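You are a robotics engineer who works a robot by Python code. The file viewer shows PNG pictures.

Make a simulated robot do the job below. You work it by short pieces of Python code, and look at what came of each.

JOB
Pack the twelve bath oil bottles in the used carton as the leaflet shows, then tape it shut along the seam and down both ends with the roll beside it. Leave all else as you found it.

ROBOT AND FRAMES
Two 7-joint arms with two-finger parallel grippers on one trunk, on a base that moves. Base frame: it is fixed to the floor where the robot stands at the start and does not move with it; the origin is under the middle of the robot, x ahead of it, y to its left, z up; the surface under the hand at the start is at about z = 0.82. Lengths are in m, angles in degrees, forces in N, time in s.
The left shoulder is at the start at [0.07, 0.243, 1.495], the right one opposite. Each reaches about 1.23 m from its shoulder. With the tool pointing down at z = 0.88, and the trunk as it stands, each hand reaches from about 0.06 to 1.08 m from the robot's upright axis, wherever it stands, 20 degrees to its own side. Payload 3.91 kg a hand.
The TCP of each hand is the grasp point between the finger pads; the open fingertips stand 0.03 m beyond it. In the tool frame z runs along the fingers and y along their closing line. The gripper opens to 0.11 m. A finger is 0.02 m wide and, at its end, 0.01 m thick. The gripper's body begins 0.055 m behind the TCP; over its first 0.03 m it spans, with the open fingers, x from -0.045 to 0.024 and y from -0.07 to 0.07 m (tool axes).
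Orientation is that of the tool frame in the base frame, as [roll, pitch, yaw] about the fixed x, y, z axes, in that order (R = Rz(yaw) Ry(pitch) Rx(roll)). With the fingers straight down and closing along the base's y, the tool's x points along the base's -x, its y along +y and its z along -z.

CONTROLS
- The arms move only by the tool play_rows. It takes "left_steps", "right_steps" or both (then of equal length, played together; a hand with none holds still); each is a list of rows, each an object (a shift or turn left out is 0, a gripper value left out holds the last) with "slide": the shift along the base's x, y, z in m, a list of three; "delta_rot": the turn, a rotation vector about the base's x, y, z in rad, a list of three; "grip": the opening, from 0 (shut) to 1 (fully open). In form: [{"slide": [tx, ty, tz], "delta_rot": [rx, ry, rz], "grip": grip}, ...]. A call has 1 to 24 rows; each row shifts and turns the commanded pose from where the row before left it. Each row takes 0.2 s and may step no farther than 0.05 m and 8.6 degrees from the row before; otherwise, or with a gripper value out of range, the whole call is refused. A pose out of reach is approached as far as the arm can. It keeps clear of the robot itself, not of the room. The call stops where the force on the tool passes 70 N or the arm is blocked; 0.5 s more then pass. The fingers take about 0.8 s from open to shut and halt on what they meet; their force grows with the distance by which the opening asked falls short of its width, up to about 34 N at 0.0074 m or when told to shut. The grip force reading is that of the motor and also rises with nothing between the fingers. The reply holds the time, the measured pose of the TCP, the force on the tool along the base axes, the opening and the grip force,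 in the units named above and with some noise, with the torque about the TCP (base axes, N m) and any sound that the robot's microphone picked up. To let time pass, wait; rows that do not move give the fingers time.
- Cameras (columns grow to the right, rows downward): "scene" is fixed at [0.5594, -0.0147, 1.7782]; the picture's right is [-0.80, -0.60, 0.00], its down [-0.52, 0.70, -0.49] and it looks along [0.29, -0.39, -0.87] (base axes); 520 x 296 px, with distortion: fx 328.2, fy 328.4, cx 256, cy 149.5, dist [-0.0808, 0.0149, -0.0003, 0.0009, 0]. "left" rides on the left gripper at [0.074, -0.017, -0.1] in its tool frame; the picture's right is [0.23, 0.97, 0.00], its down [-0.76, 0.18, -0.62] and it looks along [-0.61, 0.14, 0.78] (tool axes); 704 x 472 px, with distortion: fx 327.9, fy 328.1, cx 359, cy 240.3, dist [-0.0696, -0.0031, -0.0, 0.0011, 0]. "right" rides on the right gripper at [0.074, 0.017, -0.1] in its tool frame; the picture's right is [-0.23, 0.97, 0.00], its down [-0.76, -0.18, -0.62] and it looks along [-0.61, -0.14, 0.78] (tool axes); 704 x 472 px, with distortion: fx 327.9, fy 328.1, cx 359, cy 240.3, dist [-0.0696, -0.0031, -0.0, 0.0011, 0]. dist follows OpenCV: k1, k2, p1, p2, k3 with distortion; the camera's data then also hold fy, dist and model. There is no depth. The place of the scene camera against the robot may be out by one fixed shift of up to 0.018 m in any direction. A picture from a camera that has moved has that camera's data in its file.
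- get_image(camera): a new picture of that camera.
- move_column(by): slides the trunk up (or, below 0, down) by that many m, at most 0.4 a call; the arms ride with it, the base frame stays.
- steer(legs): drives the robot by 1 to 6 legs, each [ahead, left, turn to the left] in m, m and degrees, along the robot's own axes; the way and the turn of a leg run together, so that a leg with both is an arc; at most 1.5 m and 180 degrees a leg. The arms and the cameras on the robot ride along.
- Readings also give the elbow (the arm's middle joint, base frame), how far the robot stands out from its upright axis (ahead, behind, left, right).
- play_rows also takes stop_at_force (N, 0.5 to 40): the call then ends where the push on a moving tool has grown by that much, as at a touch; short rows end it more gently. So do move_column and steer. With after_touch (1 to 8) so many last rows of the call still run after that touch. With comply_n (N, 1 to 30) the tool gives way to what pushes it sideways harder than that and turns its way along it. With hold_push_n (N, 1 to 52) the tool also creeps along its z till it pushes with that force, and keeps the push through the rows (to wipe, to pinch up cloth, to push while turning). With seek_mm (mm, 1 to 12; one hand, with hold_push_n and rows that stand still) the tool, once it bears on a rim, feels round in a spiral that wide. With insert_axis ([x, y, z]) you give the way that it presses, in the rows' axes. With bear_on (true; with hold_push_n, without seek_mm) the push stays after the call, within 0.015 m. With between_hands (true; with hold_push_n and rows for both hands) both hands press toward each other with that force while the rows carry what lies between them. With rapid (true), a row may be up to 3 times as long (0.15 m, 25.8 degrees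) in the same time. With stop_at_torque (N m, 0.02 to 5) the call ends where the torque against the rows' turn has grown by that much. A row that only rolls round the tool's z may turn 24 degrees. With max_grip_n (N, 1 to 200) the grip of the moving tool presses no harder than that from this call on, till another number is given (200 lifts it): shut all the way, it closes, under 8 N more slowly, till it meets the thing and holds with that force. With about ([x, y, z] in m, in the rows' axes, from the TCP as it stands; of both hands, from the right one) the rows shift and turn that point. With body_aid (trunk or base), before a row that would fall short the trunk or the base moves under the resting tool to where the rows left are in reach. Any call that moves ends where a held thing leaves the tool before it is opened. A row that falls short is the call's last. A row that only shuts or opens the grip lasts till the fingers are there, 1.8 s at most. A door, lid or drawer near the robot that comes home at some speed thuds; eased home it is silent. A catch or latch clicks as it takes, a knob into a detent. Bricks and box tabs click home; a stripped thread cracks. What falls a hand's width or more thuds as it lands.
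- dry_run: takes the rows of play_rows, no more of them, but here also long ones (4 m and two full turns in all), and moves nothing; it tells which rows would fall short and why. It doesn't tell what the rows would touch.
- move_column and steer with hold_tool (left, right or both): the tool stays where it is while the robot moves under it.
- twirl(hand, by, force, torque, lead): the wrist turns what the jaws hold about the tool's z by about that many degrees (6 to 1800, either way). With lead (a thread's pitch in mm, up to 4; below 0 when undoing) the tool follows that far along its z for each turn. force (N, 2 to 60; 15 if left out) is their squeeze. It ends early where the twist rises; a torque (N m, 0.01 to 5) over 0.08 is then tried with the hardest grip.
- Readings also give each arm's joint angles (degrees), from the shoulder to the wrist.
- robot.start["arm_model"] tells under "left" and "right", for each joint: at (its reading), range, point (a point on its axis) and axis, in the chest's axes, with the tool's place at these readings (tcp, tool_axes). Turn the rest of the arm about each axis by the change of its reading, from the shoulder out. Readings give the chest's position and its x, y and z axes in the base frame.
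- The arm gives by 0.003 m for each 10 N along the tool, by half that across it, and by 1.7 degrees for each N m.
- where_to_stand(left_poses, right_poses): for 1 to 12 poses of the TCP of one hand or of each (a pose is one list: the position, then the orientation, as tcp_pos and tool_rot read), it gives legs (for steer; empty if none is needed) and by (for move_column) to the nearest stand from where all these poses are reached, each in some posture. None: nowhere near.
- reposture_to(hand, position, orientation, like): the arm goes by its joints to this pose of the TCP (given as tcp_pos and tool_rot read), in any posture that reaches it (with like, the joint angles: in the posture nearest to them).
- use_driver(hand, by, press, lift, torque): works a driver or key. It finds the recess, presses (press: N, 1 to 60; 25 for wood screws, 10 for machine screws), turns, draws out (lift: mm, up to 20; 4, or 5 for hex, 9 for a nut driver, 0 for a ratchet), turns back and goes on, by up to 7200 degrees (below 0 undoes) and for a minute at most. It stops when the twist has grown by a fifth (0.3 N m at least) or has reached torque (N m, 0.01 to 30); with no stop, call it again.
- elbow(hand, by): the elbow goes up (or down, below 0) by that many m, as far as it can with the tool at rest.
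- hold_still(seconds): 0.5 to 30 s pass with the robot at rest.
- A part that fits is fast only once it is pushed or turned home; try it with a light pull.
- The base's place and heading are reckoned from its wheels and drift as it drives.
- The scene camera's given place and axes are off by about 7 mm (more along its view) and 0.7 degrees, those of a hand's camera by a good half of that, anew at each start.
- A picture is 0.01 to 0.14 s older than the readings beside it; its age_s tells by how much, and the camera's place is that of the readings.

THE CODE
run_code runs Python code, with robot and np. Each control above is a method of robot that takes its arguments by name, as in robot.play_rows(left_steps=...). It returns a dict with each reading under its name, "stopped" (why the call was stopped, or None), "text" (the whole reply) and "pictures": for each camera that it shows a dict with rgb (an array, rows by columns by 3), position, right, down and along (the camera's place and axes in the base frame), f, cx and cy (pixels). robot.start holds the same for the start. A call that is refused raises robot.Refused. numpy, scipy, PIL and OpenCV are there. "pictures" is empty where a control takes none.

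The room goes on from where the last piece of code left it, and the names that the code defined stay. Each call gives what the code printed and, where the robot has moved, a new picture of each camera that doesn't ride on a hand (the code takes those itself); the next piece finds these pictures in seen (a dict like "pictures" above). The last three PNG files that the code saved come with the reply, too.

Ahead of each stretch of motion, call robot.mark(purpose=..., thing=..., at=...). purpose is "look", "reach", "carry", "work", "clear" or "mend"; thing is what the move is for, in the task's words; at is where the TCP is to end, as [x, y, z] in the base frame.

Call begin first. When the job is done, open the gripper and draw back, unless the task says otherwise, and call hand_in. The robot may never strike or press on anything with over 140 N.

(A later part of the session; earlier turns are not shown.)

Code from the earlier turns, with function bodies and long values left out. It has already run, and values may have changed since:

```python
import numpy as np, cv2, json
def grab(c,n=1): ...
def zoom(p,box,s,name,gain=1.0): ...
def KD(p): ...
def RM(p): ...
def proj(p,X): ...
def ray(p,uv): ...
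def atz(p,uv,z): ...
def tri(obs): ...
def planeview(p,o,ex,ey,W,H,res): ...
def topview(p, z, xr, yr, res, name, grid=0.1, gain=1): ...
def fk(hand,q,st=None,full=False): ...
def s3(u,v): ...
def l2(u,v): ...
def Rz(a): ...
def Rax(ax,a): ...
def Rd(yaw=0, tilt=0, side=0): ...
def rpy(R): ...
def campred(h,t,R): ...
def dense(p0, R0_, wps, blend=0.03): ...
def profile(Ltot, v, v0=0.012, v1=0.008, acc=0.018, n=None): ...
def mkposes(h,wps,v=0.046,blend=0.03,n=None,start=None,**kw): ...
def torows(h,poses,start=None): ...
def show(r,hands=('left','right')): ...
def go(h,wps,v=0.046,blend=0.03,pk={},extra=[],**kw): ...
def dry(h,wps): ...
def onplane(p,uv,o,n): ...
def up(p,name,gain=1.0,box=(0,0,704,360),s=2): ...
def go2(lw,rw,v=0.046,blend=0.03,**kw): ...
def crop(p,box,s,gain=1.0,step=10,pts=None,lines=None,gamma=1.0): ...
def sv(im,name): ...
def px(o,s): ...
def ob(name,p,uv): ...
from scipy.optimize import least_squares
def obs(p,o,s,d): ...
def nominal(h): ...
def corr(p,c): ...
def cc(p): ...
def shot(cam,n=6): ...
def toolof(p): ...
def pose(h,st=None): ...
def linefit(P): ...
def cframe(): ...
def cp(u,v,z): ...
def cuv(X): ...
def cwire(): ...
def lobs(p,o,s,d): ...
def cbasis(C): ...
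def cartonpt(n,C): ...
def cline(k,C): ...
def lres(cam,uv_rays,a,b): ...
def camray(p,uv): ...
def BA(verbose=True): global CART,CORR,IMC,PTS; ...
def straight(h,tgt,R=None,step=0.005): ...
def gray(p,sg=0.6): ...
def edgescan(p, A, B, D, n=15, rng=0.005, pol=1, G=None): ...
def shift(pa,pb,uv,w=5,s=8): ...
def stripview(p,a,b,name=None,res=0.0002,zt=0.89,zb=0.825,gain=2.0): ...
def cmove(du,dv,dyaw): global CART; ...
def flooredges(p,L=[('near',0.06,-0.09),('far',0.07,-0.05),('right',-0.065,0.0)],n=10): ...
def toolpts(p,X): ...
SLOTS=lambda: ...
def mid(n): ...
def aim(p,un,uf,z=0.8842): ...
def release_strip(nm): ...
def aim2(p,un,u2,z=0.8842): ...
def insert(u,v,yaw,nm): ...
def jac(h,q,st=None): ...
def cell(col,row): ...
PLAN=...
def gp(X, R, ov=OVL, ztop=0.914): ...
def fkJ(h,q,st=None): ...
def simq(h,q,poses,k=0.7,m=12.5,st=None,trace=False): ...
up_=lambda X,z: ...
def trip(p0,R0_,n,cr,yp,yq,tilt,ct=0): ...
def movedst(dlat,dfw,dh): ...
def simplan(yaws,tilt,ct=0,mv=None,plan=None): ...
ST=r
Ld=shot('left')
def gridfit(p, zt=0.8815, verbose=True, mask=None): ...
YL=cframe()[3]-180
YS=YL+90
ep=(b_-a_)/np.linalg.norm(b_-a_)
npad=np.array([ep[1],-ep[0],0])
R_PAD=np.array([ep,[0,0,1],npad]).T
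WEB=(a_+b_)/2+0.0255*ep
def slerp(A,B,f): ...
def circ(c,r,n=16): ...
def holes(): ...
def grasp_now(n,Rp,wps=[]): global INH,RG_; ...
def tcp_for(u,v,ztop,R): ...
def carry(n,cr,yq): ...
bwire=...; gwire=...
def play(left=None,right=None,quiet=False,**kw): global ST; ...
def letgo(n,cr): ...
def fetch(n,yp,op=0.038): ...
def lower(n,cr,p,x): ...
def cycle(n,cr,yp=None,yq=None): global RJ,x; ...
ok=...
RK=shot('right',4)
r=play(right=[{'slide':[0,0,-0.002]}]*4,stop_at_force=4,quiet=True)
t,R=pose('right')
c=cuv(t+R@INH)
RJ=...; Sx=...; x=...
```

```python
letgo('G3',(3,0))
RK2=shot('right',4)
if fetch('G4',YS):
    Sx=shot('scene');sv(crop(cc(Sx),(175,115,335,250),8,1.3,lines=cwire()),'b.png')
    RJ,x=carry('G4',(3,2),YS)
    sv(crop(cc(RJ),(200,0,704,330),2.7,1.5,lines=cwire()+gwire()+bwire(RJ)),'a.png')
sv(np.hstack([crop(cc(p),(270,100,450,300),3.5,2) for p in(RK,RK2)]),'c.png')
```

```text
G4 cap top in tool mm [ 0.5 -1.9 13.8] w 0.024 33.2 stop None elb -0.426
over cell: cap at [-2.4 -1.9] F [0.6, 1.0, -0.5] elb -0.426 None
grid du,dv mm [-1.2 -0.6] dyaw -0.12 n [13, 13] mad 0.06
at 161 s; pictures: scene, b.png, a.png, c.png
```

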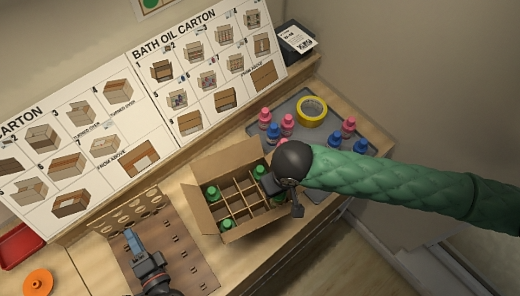

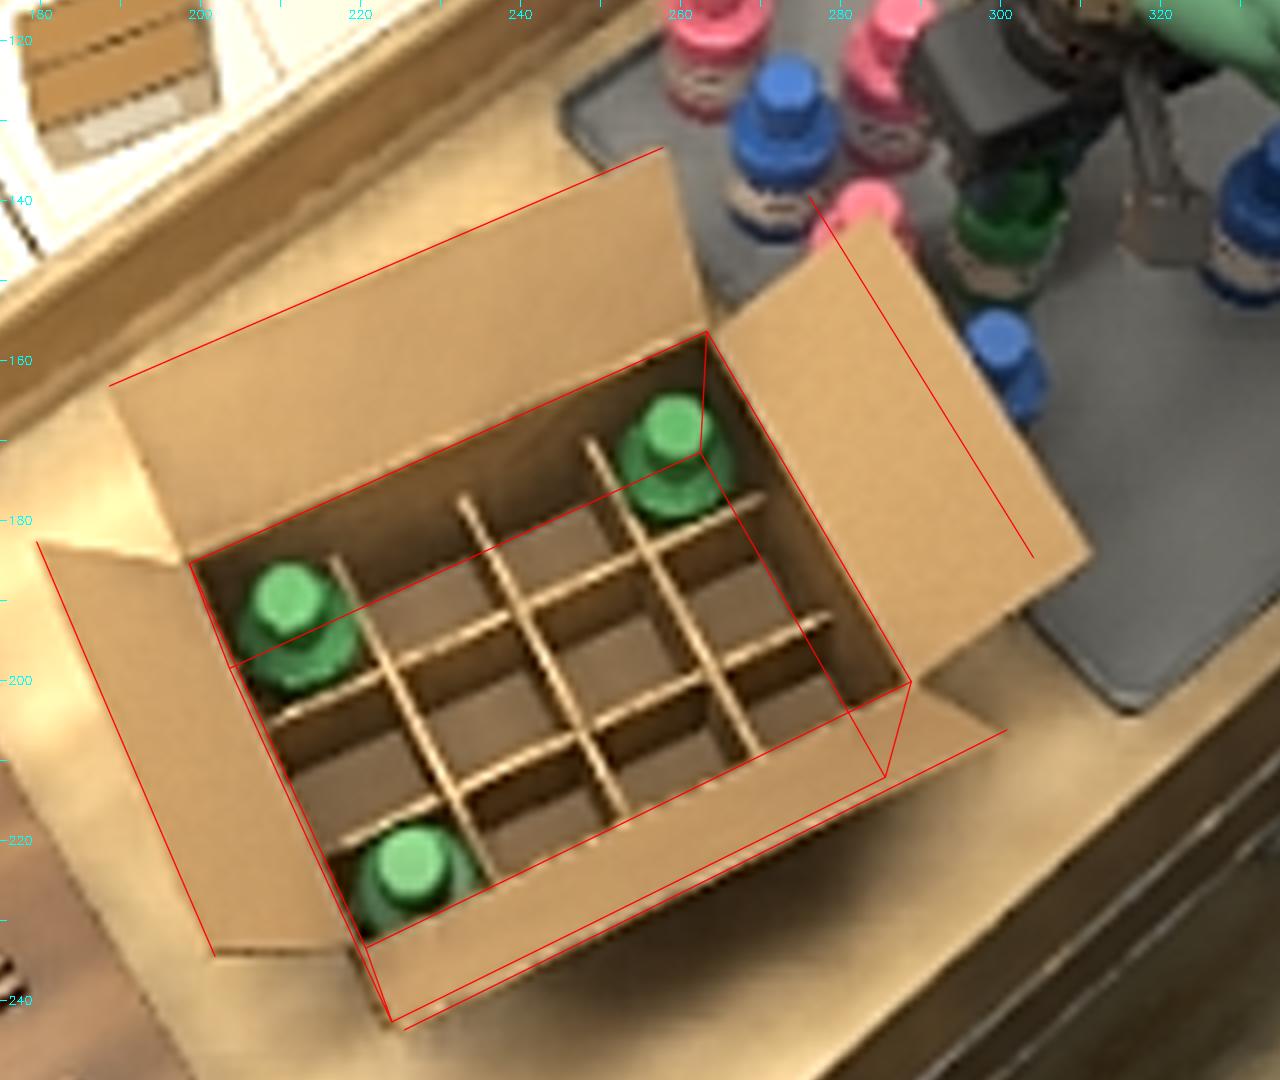

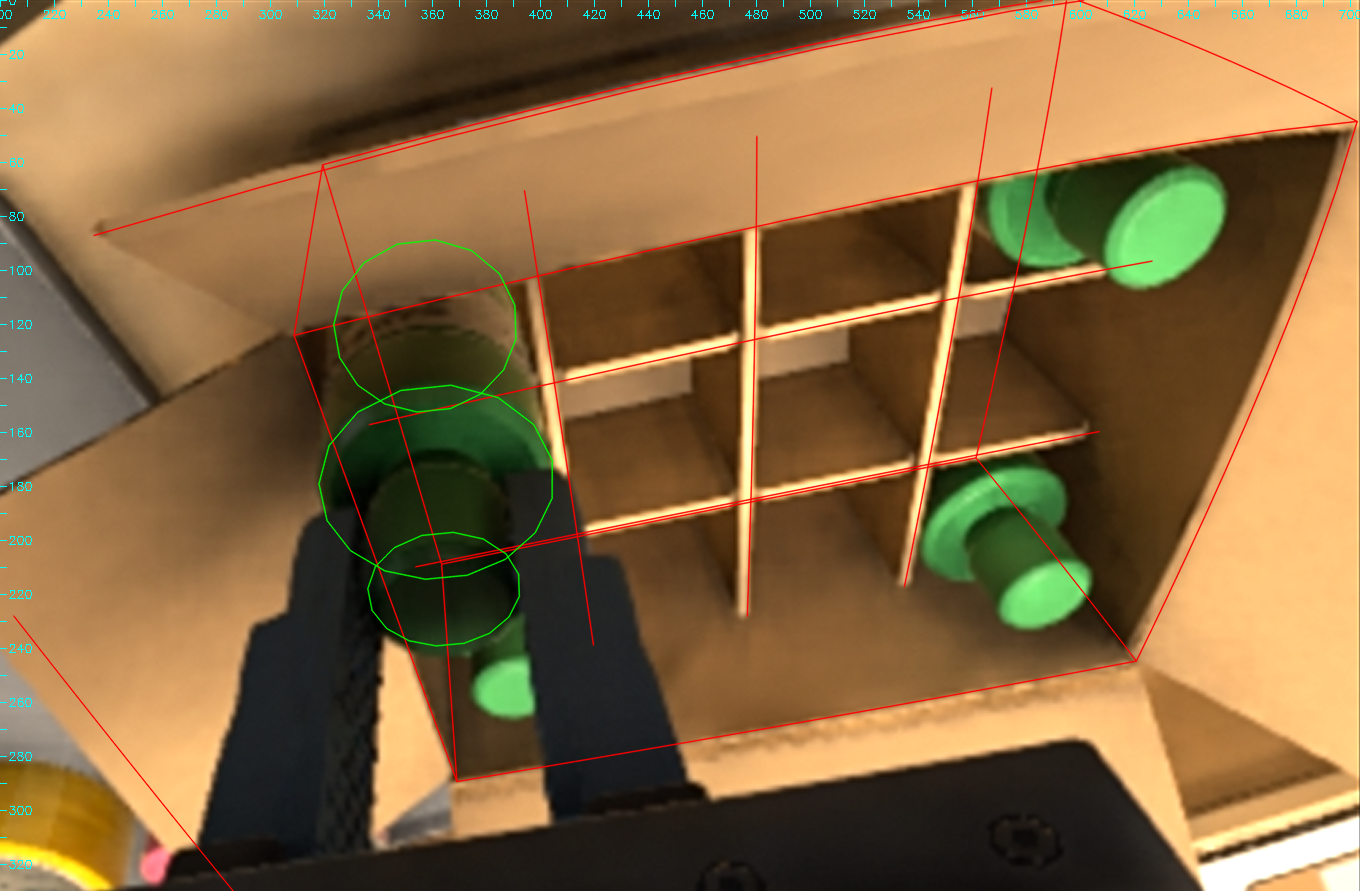

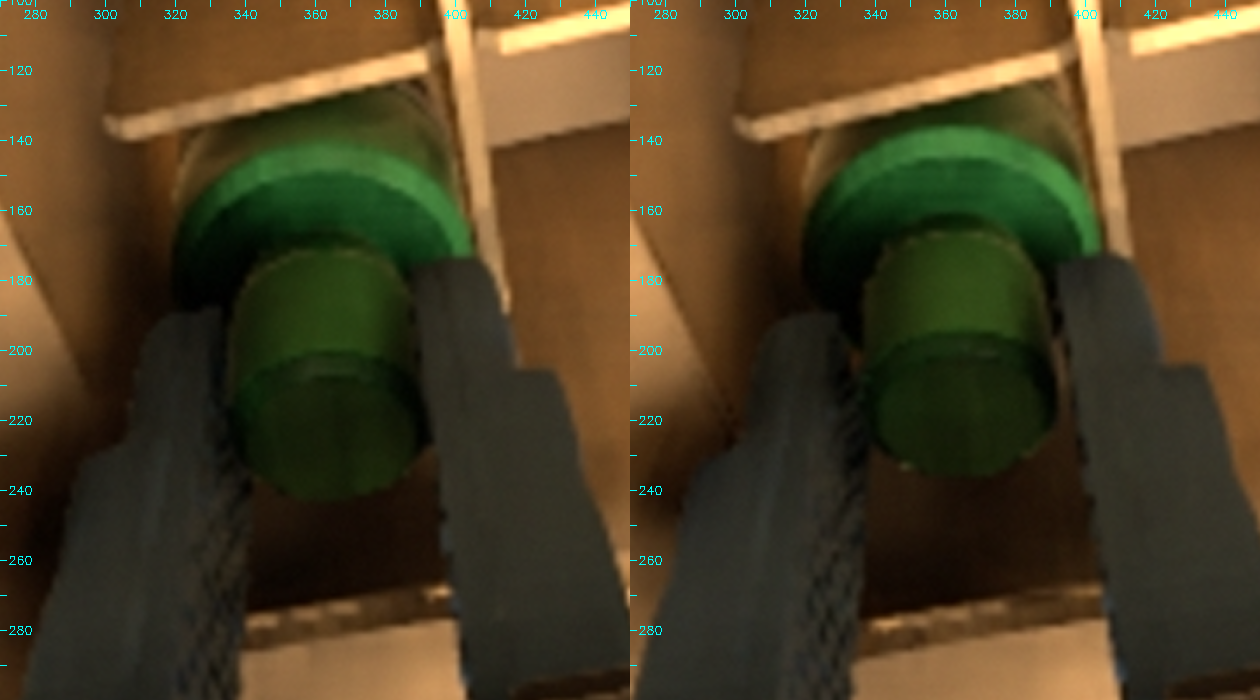

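```python
def fitflap(p,k,uvs):
    names={'N':('cfNL','cfNR',8),'F':('cfFL','cfFR',9),'L':('cfLN','cfLF',10),'R':('cfRN','cfRF',11)}[k]
    def res(a):
        C=CART.copy();C[names[2]]=a[0];return (proj(cc(p),[cartonpt(names[0],C),cartonpt(names[1],C)])-np.array(uvs)).ravel()
    s=least_squares(res,[CART[names[2]]]);CART[names[2]]=s.x[0];print(k,np.degrees(s.x[0]),s.fun.round(1))
f=px((175,115),8);fitflap(Sx,'R',[f(1093,552),f(876,215)])
lower('G4',(3,2),RJ,x);t,R=pose('right');c=cuv(t+R@INH)
if c[2]<0.9205:
    letgo('G4',(3,2))
    print(cuv(PTS['B1']),cuv(cartonpt('cfRF',CART)))
    if fetch('B1',YS+75):
        Sx=shot('scene');sv(crop(cc(Sx),(175,115,335,250),8,1.3,lines=cwire()),'b.png')
        RJ,x=carry('B1',(2,0),YS)
        sv(crop(cc(RJ),(150,0,654,330),2.7,1.5,lines=cwire()+gwire()+bwire(RJ)),'a.png')
```

```text
R 58.607153015228455 [ 0.7  0.1  0.2 -1.4]
corr mm 2.5 0.7 down: cap [3.3 0.4] 0.9187
[-0.1963  0.0308  0.9139] [-0.167   0.0743  0.9655]
B1 cap top in tool mm [-2.9 -0.7 13.7] w 0.024 33.7 stop None elb -0.450
over cell: cap at [2.  0.8] F [-0.6, -0.1, -1.1] elb -0.379 None
grid du,dv mm [-3.4 -1. ] dyaw 0.93 n [7, 7] mad 0.1
at 174 s; pictures: scene, b.png, a.png
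```

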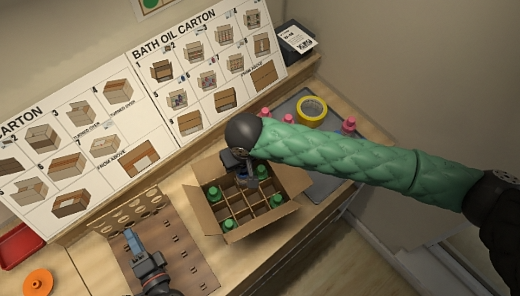

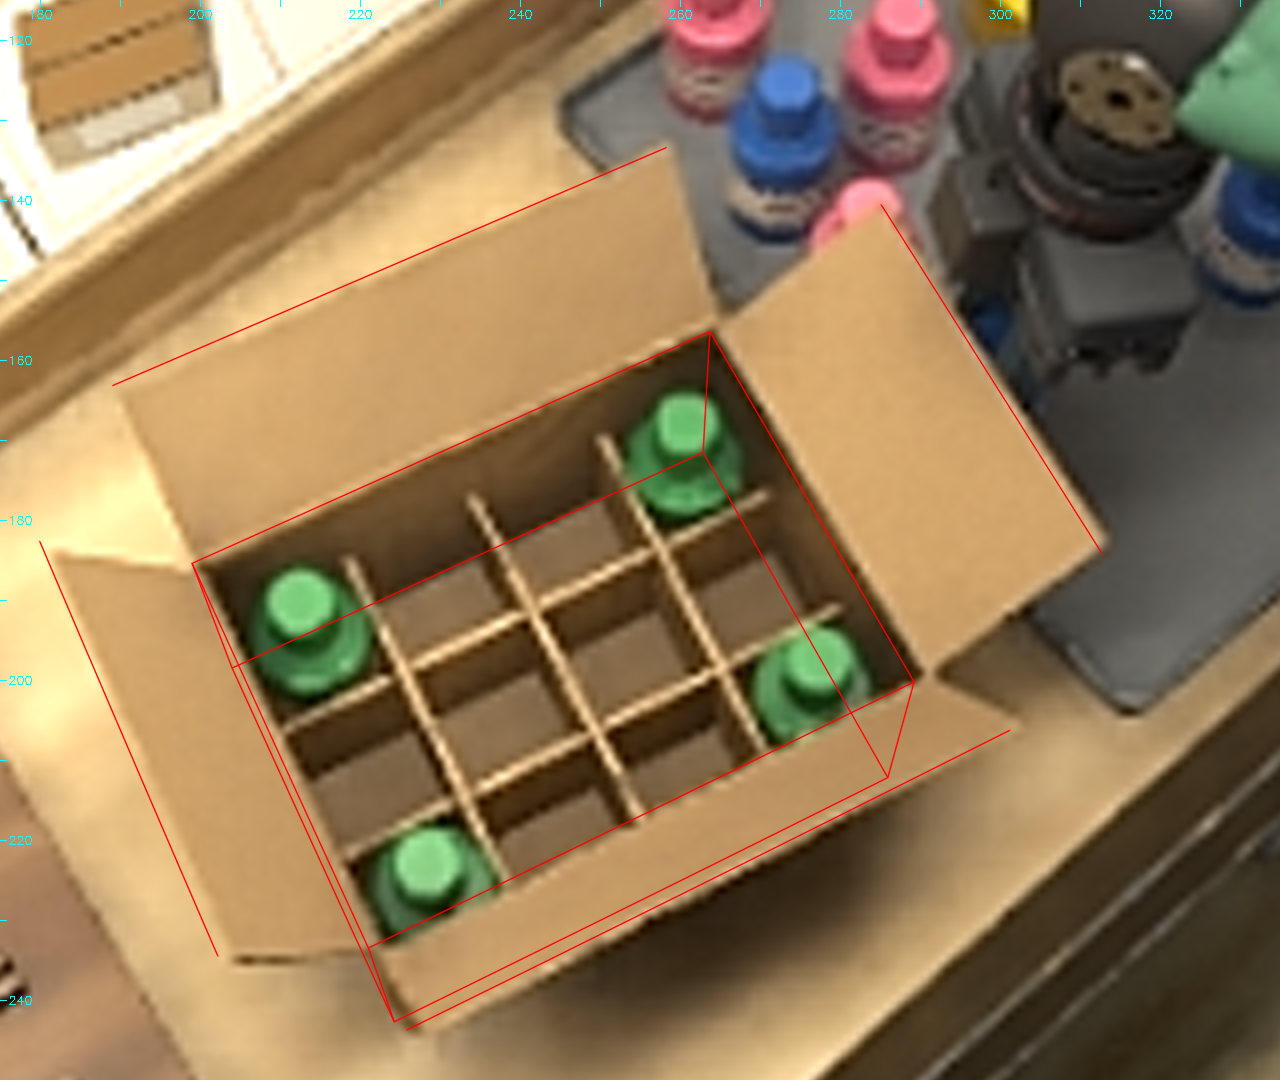

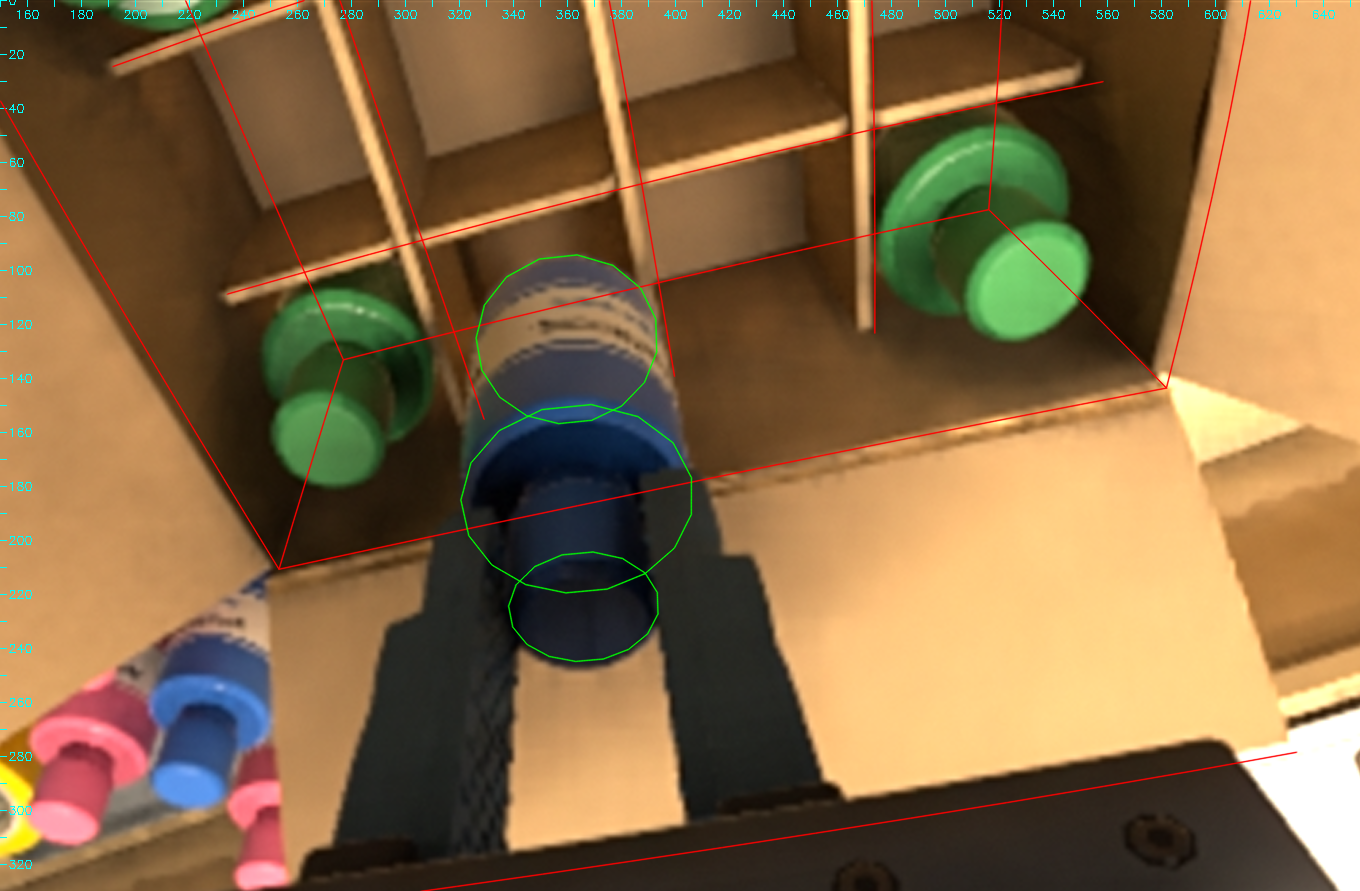

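```python
def gridtrack(p):
    x=gridfit(p)
    for i in range(2):
        if x is not None and np.abs(x[:2]).max()>0.002:
            cmove(x[0],x[1],np.degrees(x[2])*0.8);x=gridfit(p)
    return x
def cycle(n,cr,yp=None,yq=None):
    global RJ,x,YL,YS
    YL=cframe()[3]-180;YS=YL+90
    yp=YS if yp is None else yp;yq=YS if yq is None else yq
    if not fetch(n,yp): print('GRASP?');return False
    RJ,x=carry(n,cr,yq);c0=CART[:2].copy()
    if x is not None and np.abs(x[:2]).max()>0.002: x=gridtrack(RJ)
    if ST['stopped'] or x is None or np.linalg.norm(CART[:2]-c0)>0.006: print('CHECK');return False
    if not lower(n,cr,RJ,x): print('NOT DOWN');return False
    letgo(n,cr);return True
x=gridtrack(RJ)
ok=lower('B1',(2,0),RJ,x)
if ok:
    letgo('B1',(2,0));ok=cycle('B3',(1,1))
if ok: ok=cycle('B4',(1,2))
RK=shot('right',4)
sv(crop(cc(RJ),(100,0,604,330),2.7,1.5,lines=cwire()+gwire()+bwire(RJ)),'a.png')
```

```text
grid du,dv mm [-3.4 -1. ] dyaw 0.93 n [7, 7] mad 0.1
grid du,dv mm [-0.1  0.1] dyaw 0.2 n [8, 9] mad 0.11
corr mm -4.5 -1.9 down: cap [-0.9  1.2] 0.9152
B3 cap top in tool mm [-1.3  0.7 14.1] w 0.024 33.8 stop None elb -0.467
over cell: cap at [1.2 0.6] F [-0.6, 0.7, -0.7] elb -0.370 None
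grid du,dv mm [-0.2  0.2] dyaw 0.14 n [7, 12] mad 0.22
corr mm -1.4 -0.9 down: cap [-1.  -0.5] 0.9167
B4 cap top in tool mm [-2.4  0.5 13.9] w 0.0236 34.3 stop None elb -0.491
over cell: cap at [1.8 1.8] F [-0.8, 0.1, -1.3] elb -0.390 None
grid du,dv mm [-0.4 -0.6] dyaw -0.57 n [3, 6] mad 0.08
corr mm -1.7 -2.6 down: cap [ 0.6 -1.9] 0.9157
at 207 s; pictures: scene, a.png
```

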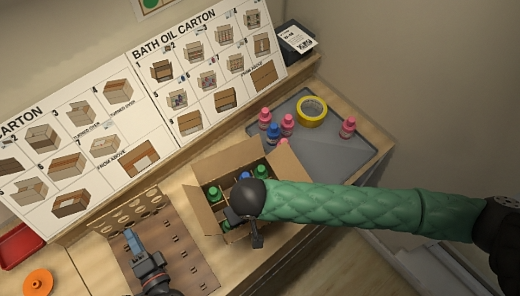

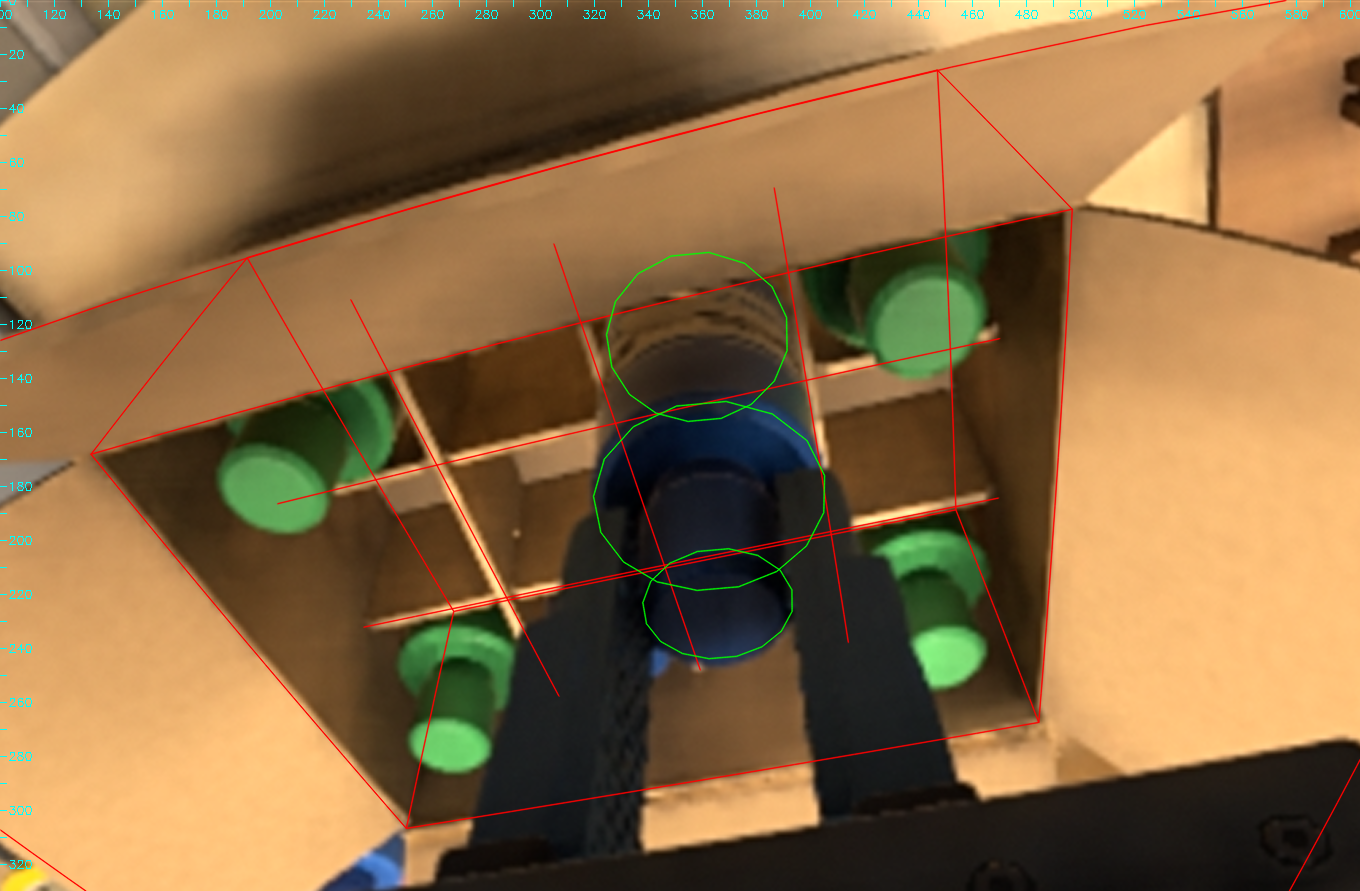

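```python
print(cuv(PTS['P1']),cuv(PTS['B2']),cuv(cartonpt('cfRF',CART)),cuv(cartonpt('cfFR',CART)))
ok=cycle('B2',(2,1))
if ok: ok=cycle('P1',(1,0),yp=YS-25)
sv(crop(cc(RJ),(100,0,604,330),2.7,1.5,lines=cwire()+gwire()+bwire(RJ)),'a.png')
```

```text
[-0.1787  0.0982  0.914 ] [-0.1784  0.1613  0.914 ] [-0.167   0.0743  0.9655] [-0.1017  0.1133  0.9945]
B2 cap top in tool mm [-1.3 -2.6 12.4] w 0.0238 34.2 stop None elb -0.384
over cell: cap at [-0.5  1.9] F [0.1, -0.5, -2.2] elb -0.403 None
grid du,dv mm [1.  0.1] dyaw 0.46 n [7, 7] mad 0.19
corr mm 1.5 -2.1 down: cap [ 0.2 -1.8] 0.9148
P1 cap top in tool mm [-0.2  0.9 11.3] w 0.0238 34.2 stop None elb -0.398
over cell: cap at [1.4 0.9] F [0.4, 0.0, -1.4] elb -0.355 None
grid du,dv mm [-2.   0.8] dyaw 0.21 n [4, 2] mad 0.03
grid du,dv mm [-2.   0.8] dyaw 0.21 n [4, 2] mad 0.03
grid du,dv mm [ 0.4 -0. ] dyaw 0.04 n [4, 4] mad 0.11
corr mm -2.9 -0.7 down: cap [ 0.6 -0.8] 0.9177
at 232 s; pictures: scene, a.png
```

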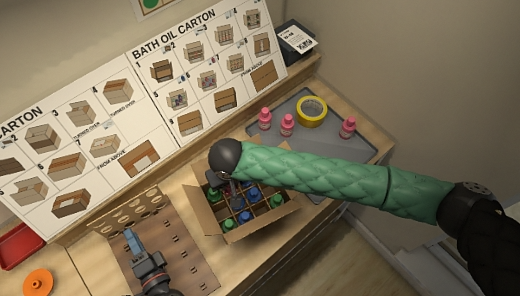

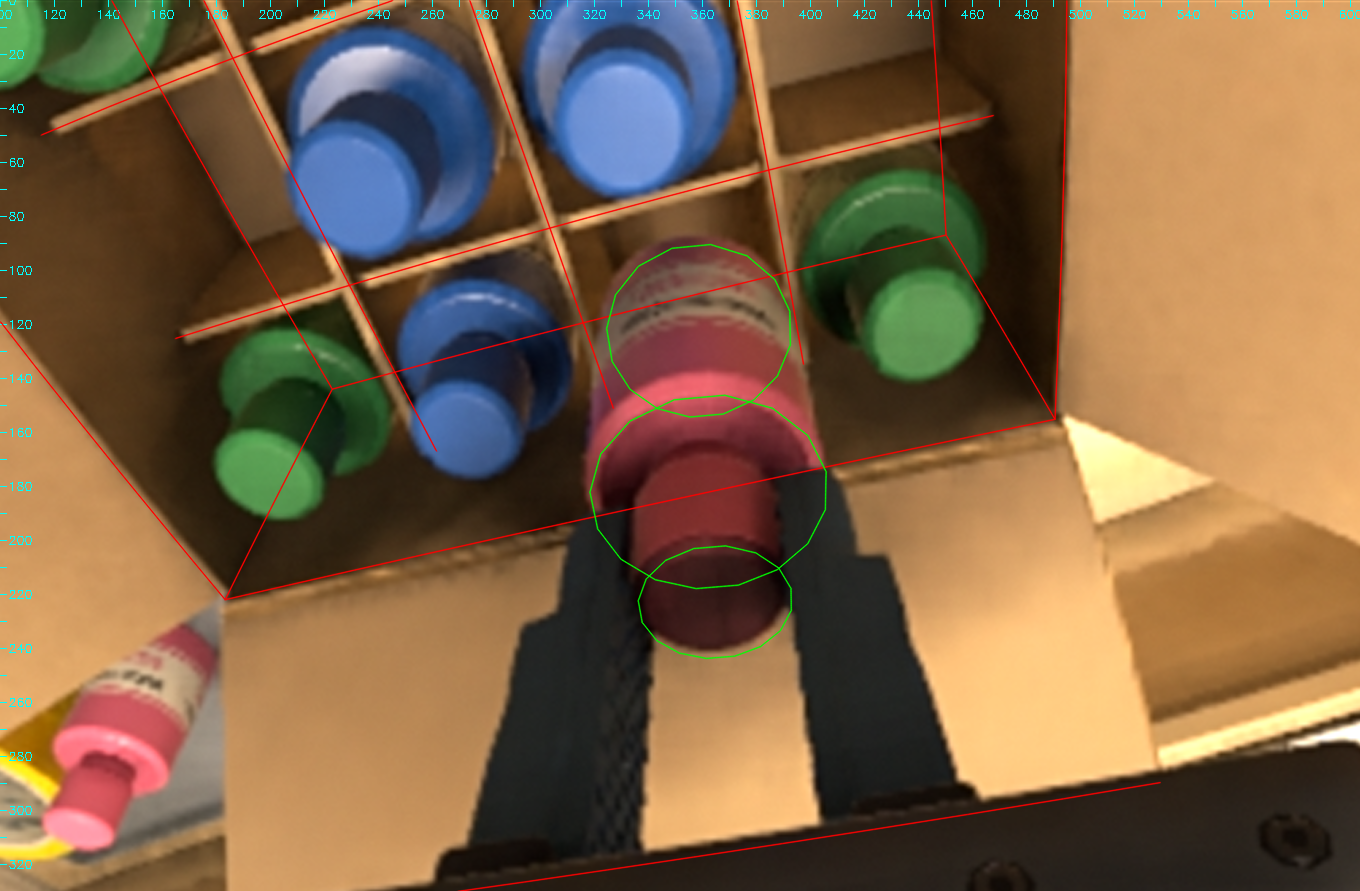

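```python
simplan(lambda n:(YS,YS+90 if n in('P4','P3') else YS),8,0,None,PLAN[9:])
def cycle(n,cr,yp=None,yq=None):
    global RJ,x,RPK
    yp=YS if yp is None else yp;yq=YS if yq is None else yq
    if not fetch(n,yp): print('GRASP?');return False
    RPK=shot('right',6)
    RJ,x=carry(n,cr,yq)
    if x is None: x=np.zeros(3)
    if ST['stopped'] or np.abs(x[:2]).max()>0.0028: print('CHECK');return False
    x[2]=0
    if not lower(n,cr,RJ,x*0.8): print('NOT DOWN');return False
    letgo(n,cr);return True
```

```text
None 8 0 [('P4', -0.491), ('P2', -0.439), ('P3', -0.454)] [ 45.  44. -69.  97.  64. -76. -47.] q4min 63
at 232 s; pictures: none, as the robot has not moved
```

```python
ok=cycle('P4',(0,1),yq=YS+90);RP4=RPK
sv(crop(cc(RJ),(100,0,604,330),2.7,1.5,lines=cwire()+gwire()+bwire(RJ)),'a.png')
up(RP4,'b.png',1.5)
```

```text
P4 cap top in tool mm [-0.9  0.8 14.3] w 0.0237 33.9 stop None elb -0.470
over cell: cap at [-0.2 -0.1] F [1.5, 0.4, -1.3] elb -0.369 None
grid du,dv mm [ 0.  -1.6] dyaw 0.44 n [4, 0] mad 0.28
corr mm -1.0 -1.6 down: cap [-2.4 -1.6] 0.9145
at 247 s; pictures: scene, a.png, b.png
```

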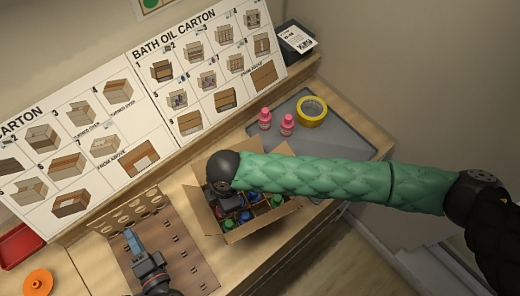

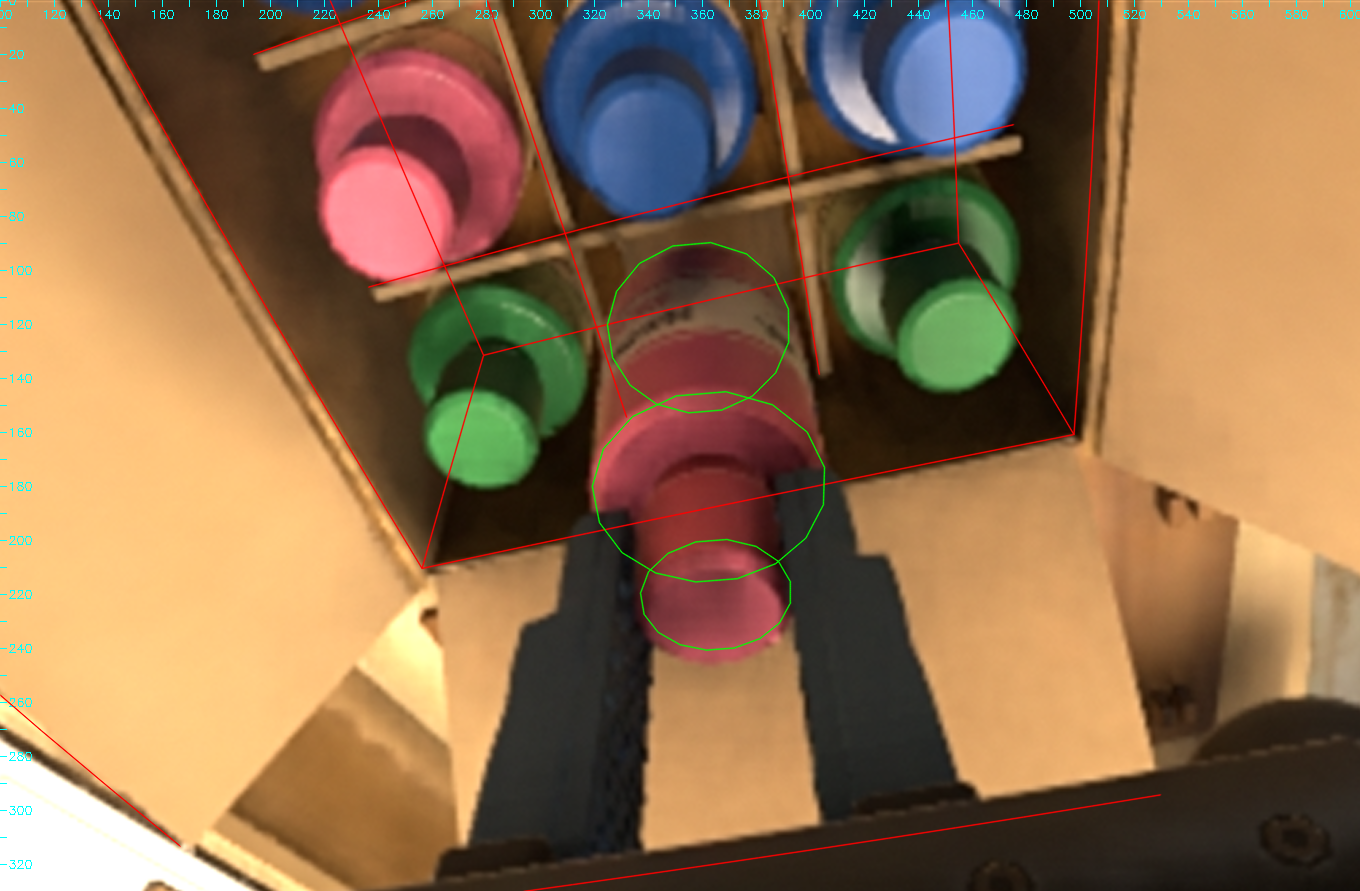

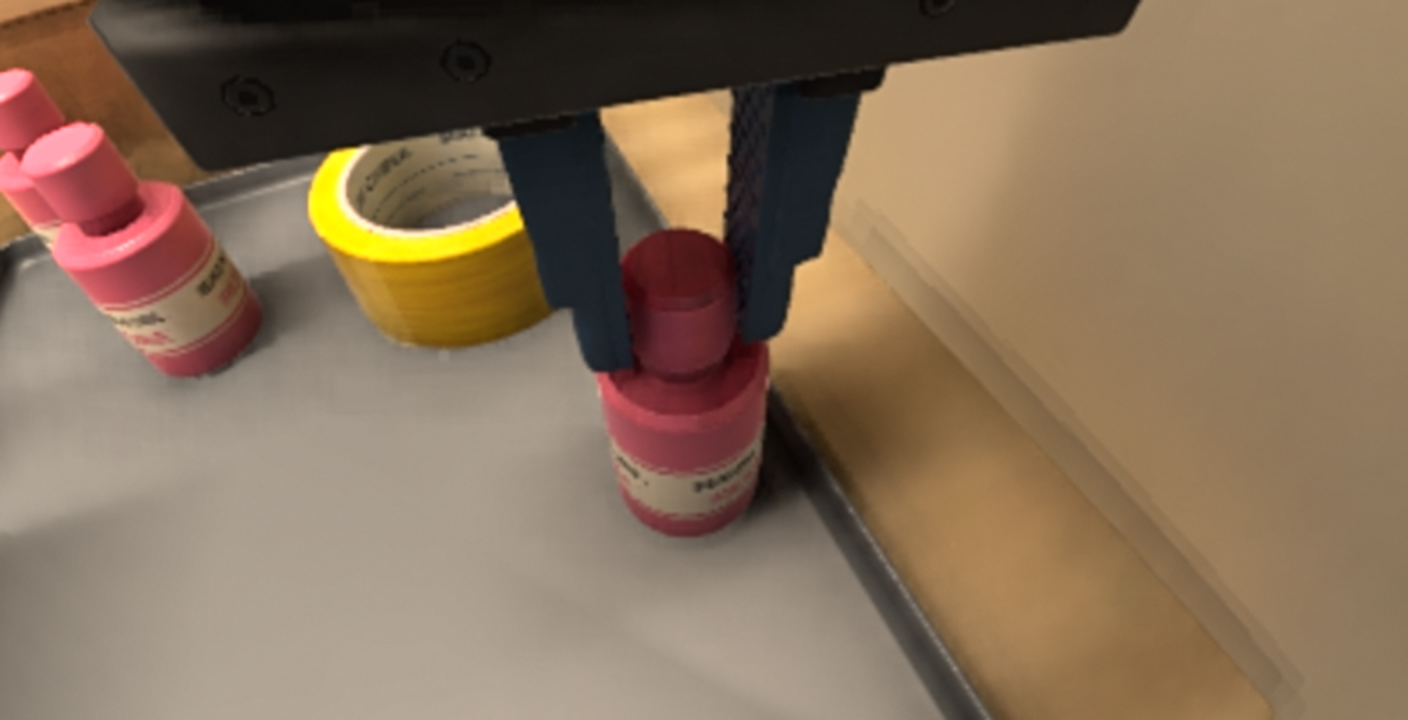

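```python
cmove(0.001,0.0005,0)
ok=cycle('P2',(2,2));RP2=RPK
if ok: ok=cycle('P3',(3,1),yq=YS+90);RP3=RPK
sv(crop(cc(RJ),(100,0,604,330),2.7,1.5,lines=cwire()+gwire()+bwire(RJ)),'a.png')
sv(crop(RP2,(0,60,300,330),4,1.6),'b.png');sv(crop(RP3,(0,0,300,270),4,1.6),'c.png')
```

```text
P2 cap top in tool mm [-0.2  0.5 14.9] w 0.0238 33.6 stop None elb -0.392
over cell: cap at [ 1.1 -0.5] F [-0.6, -0.4, -0.4] elb -0.401 None
gridfit: too few 3
corr mm -1.1 0.0 down: cap [ 0.5 -0. ] 0.9175
P3 cap top in tool mm [-0.3  1.3 13. ] w 0.0241 33.9 stop None elb -0.350
over cell: cap at [ 0.6 -2.9] F [0.7, -0.8, -0.9] elb -0.435 None
gridfit: too few 2
corr mm 0.6 2.4 down: cap [1.4 0.6] 0.9167
at 274 s; pictures: scene, a.png, b.png, c.png
```

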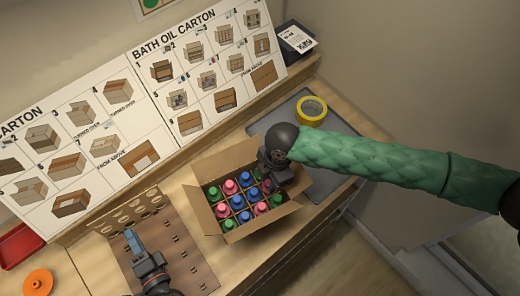

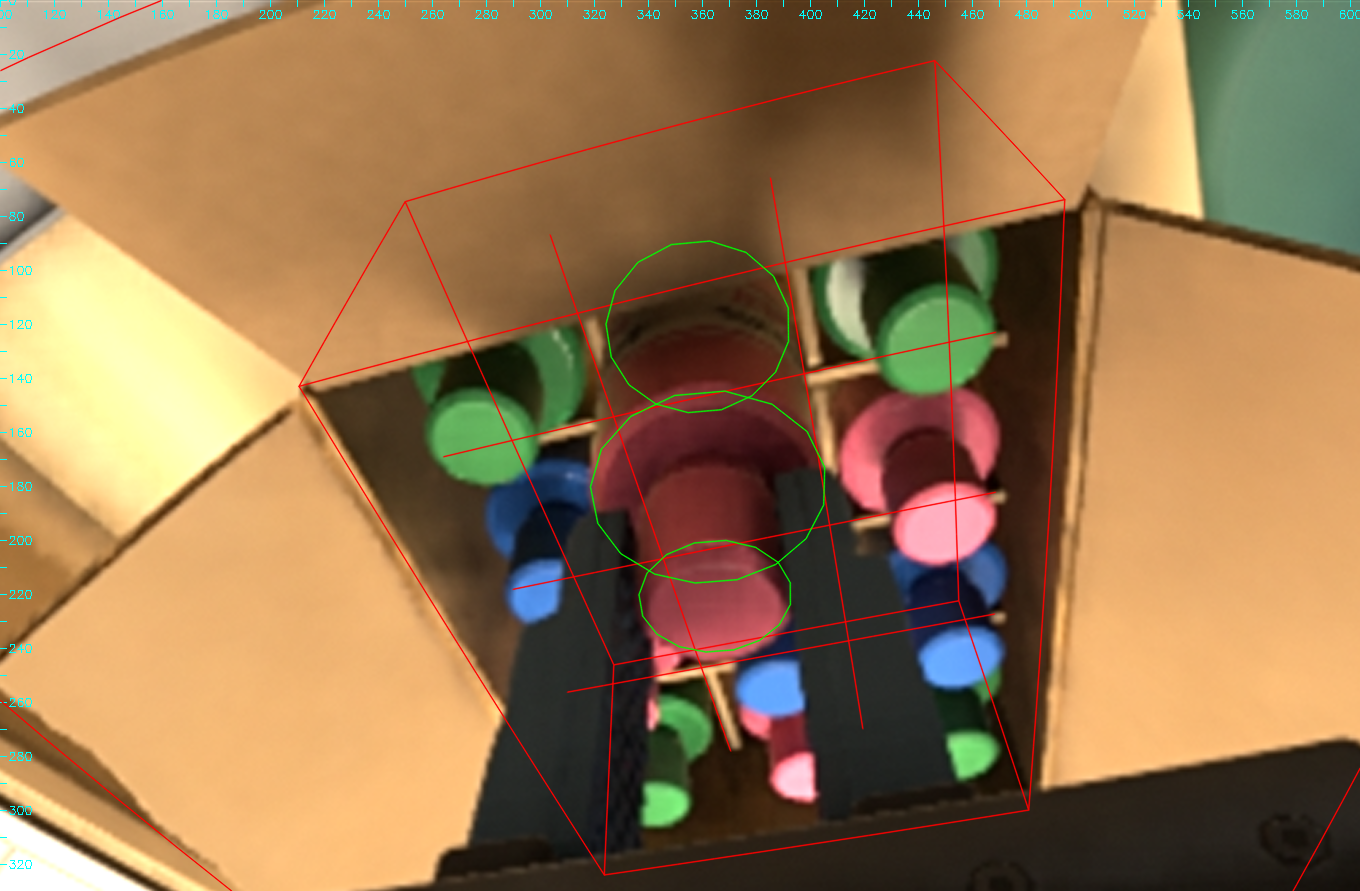

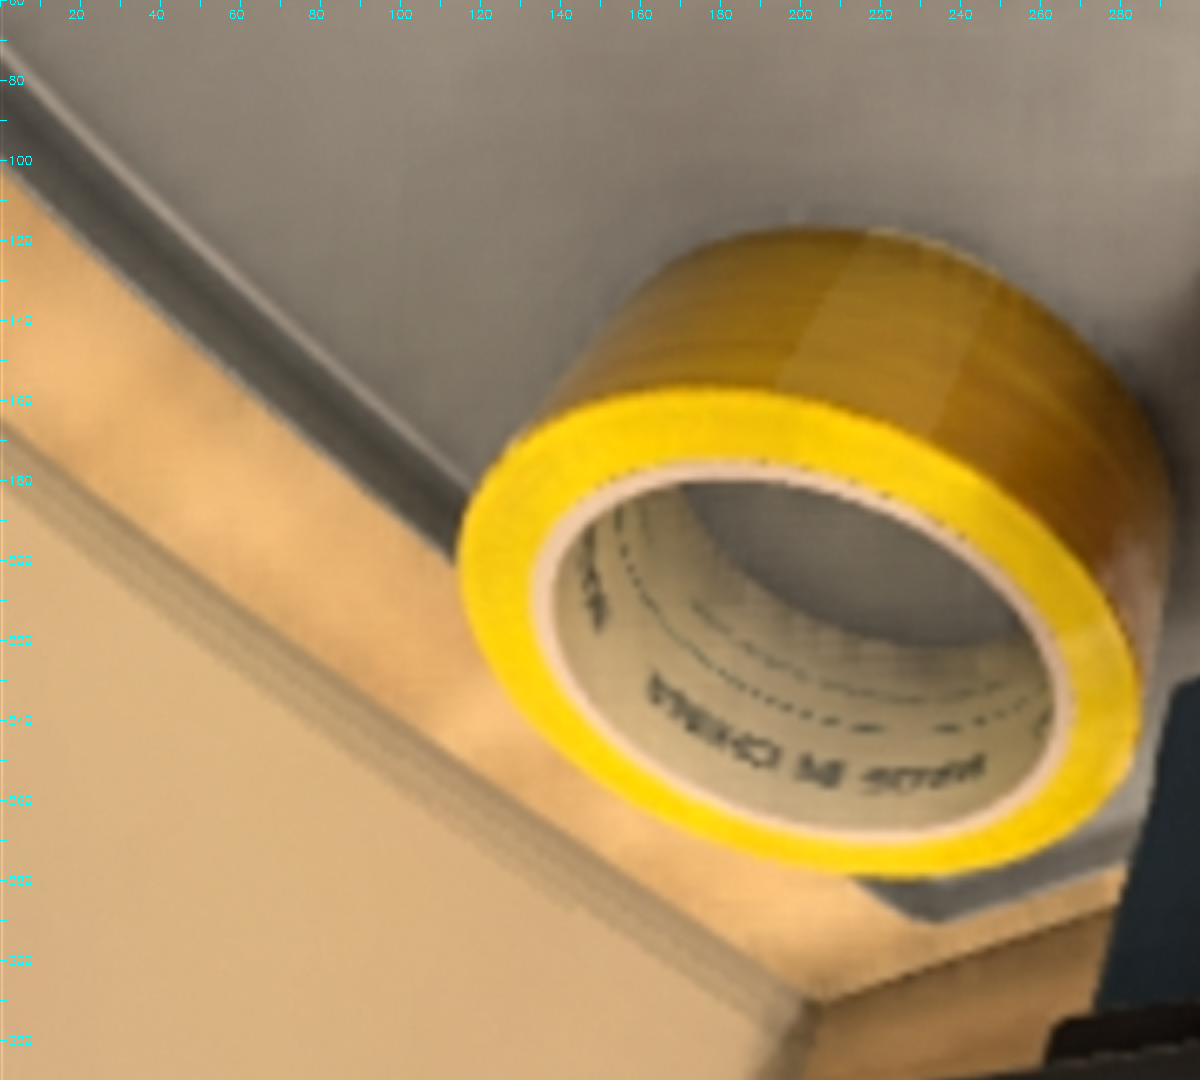

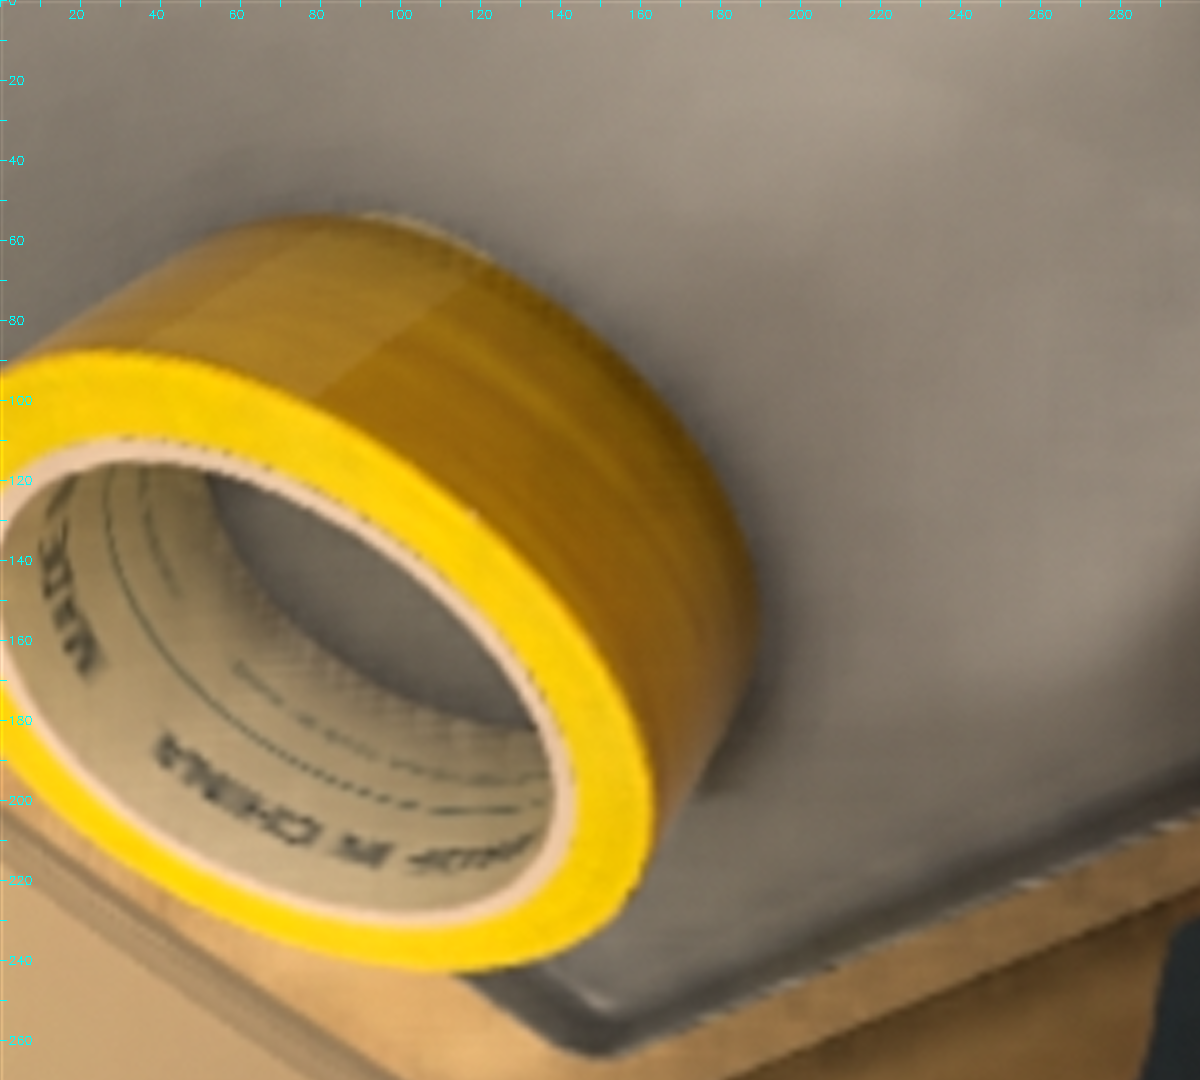

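```python
Le2=shot('left',8)
def padview(p,o,name=None,res=0.0002,W=1100,H=850,gain=1.3):
    im=planeview(cc(p),o+ep*(0.0845)+np.array([0,0,0.06]),-ep,[0,0,-1],W,H,res);im=np.clip(im*gain,0,255).astype(np.uint8).copy()
    for c in range(4):
        for k in range(3):
            cv2.circle(im,(int((0.0845-0.051+c*0.051)/res),int((0.06-0.0255+k*0.051)/res)),int(0.016/res),(255,0,0),1)
    return im
sv(padview(Le2,WEB-0.0015*npad),'a.png');sv(padview(Ld,WEB-0.0015*npad),'b.png')
t,R=toolof(Le2);print(R_PAD.T@(t-WEB))
```

```text
[-0.0016 -0.0008 -0.0869]
at 274 s; pictures: a.png, b.png
```

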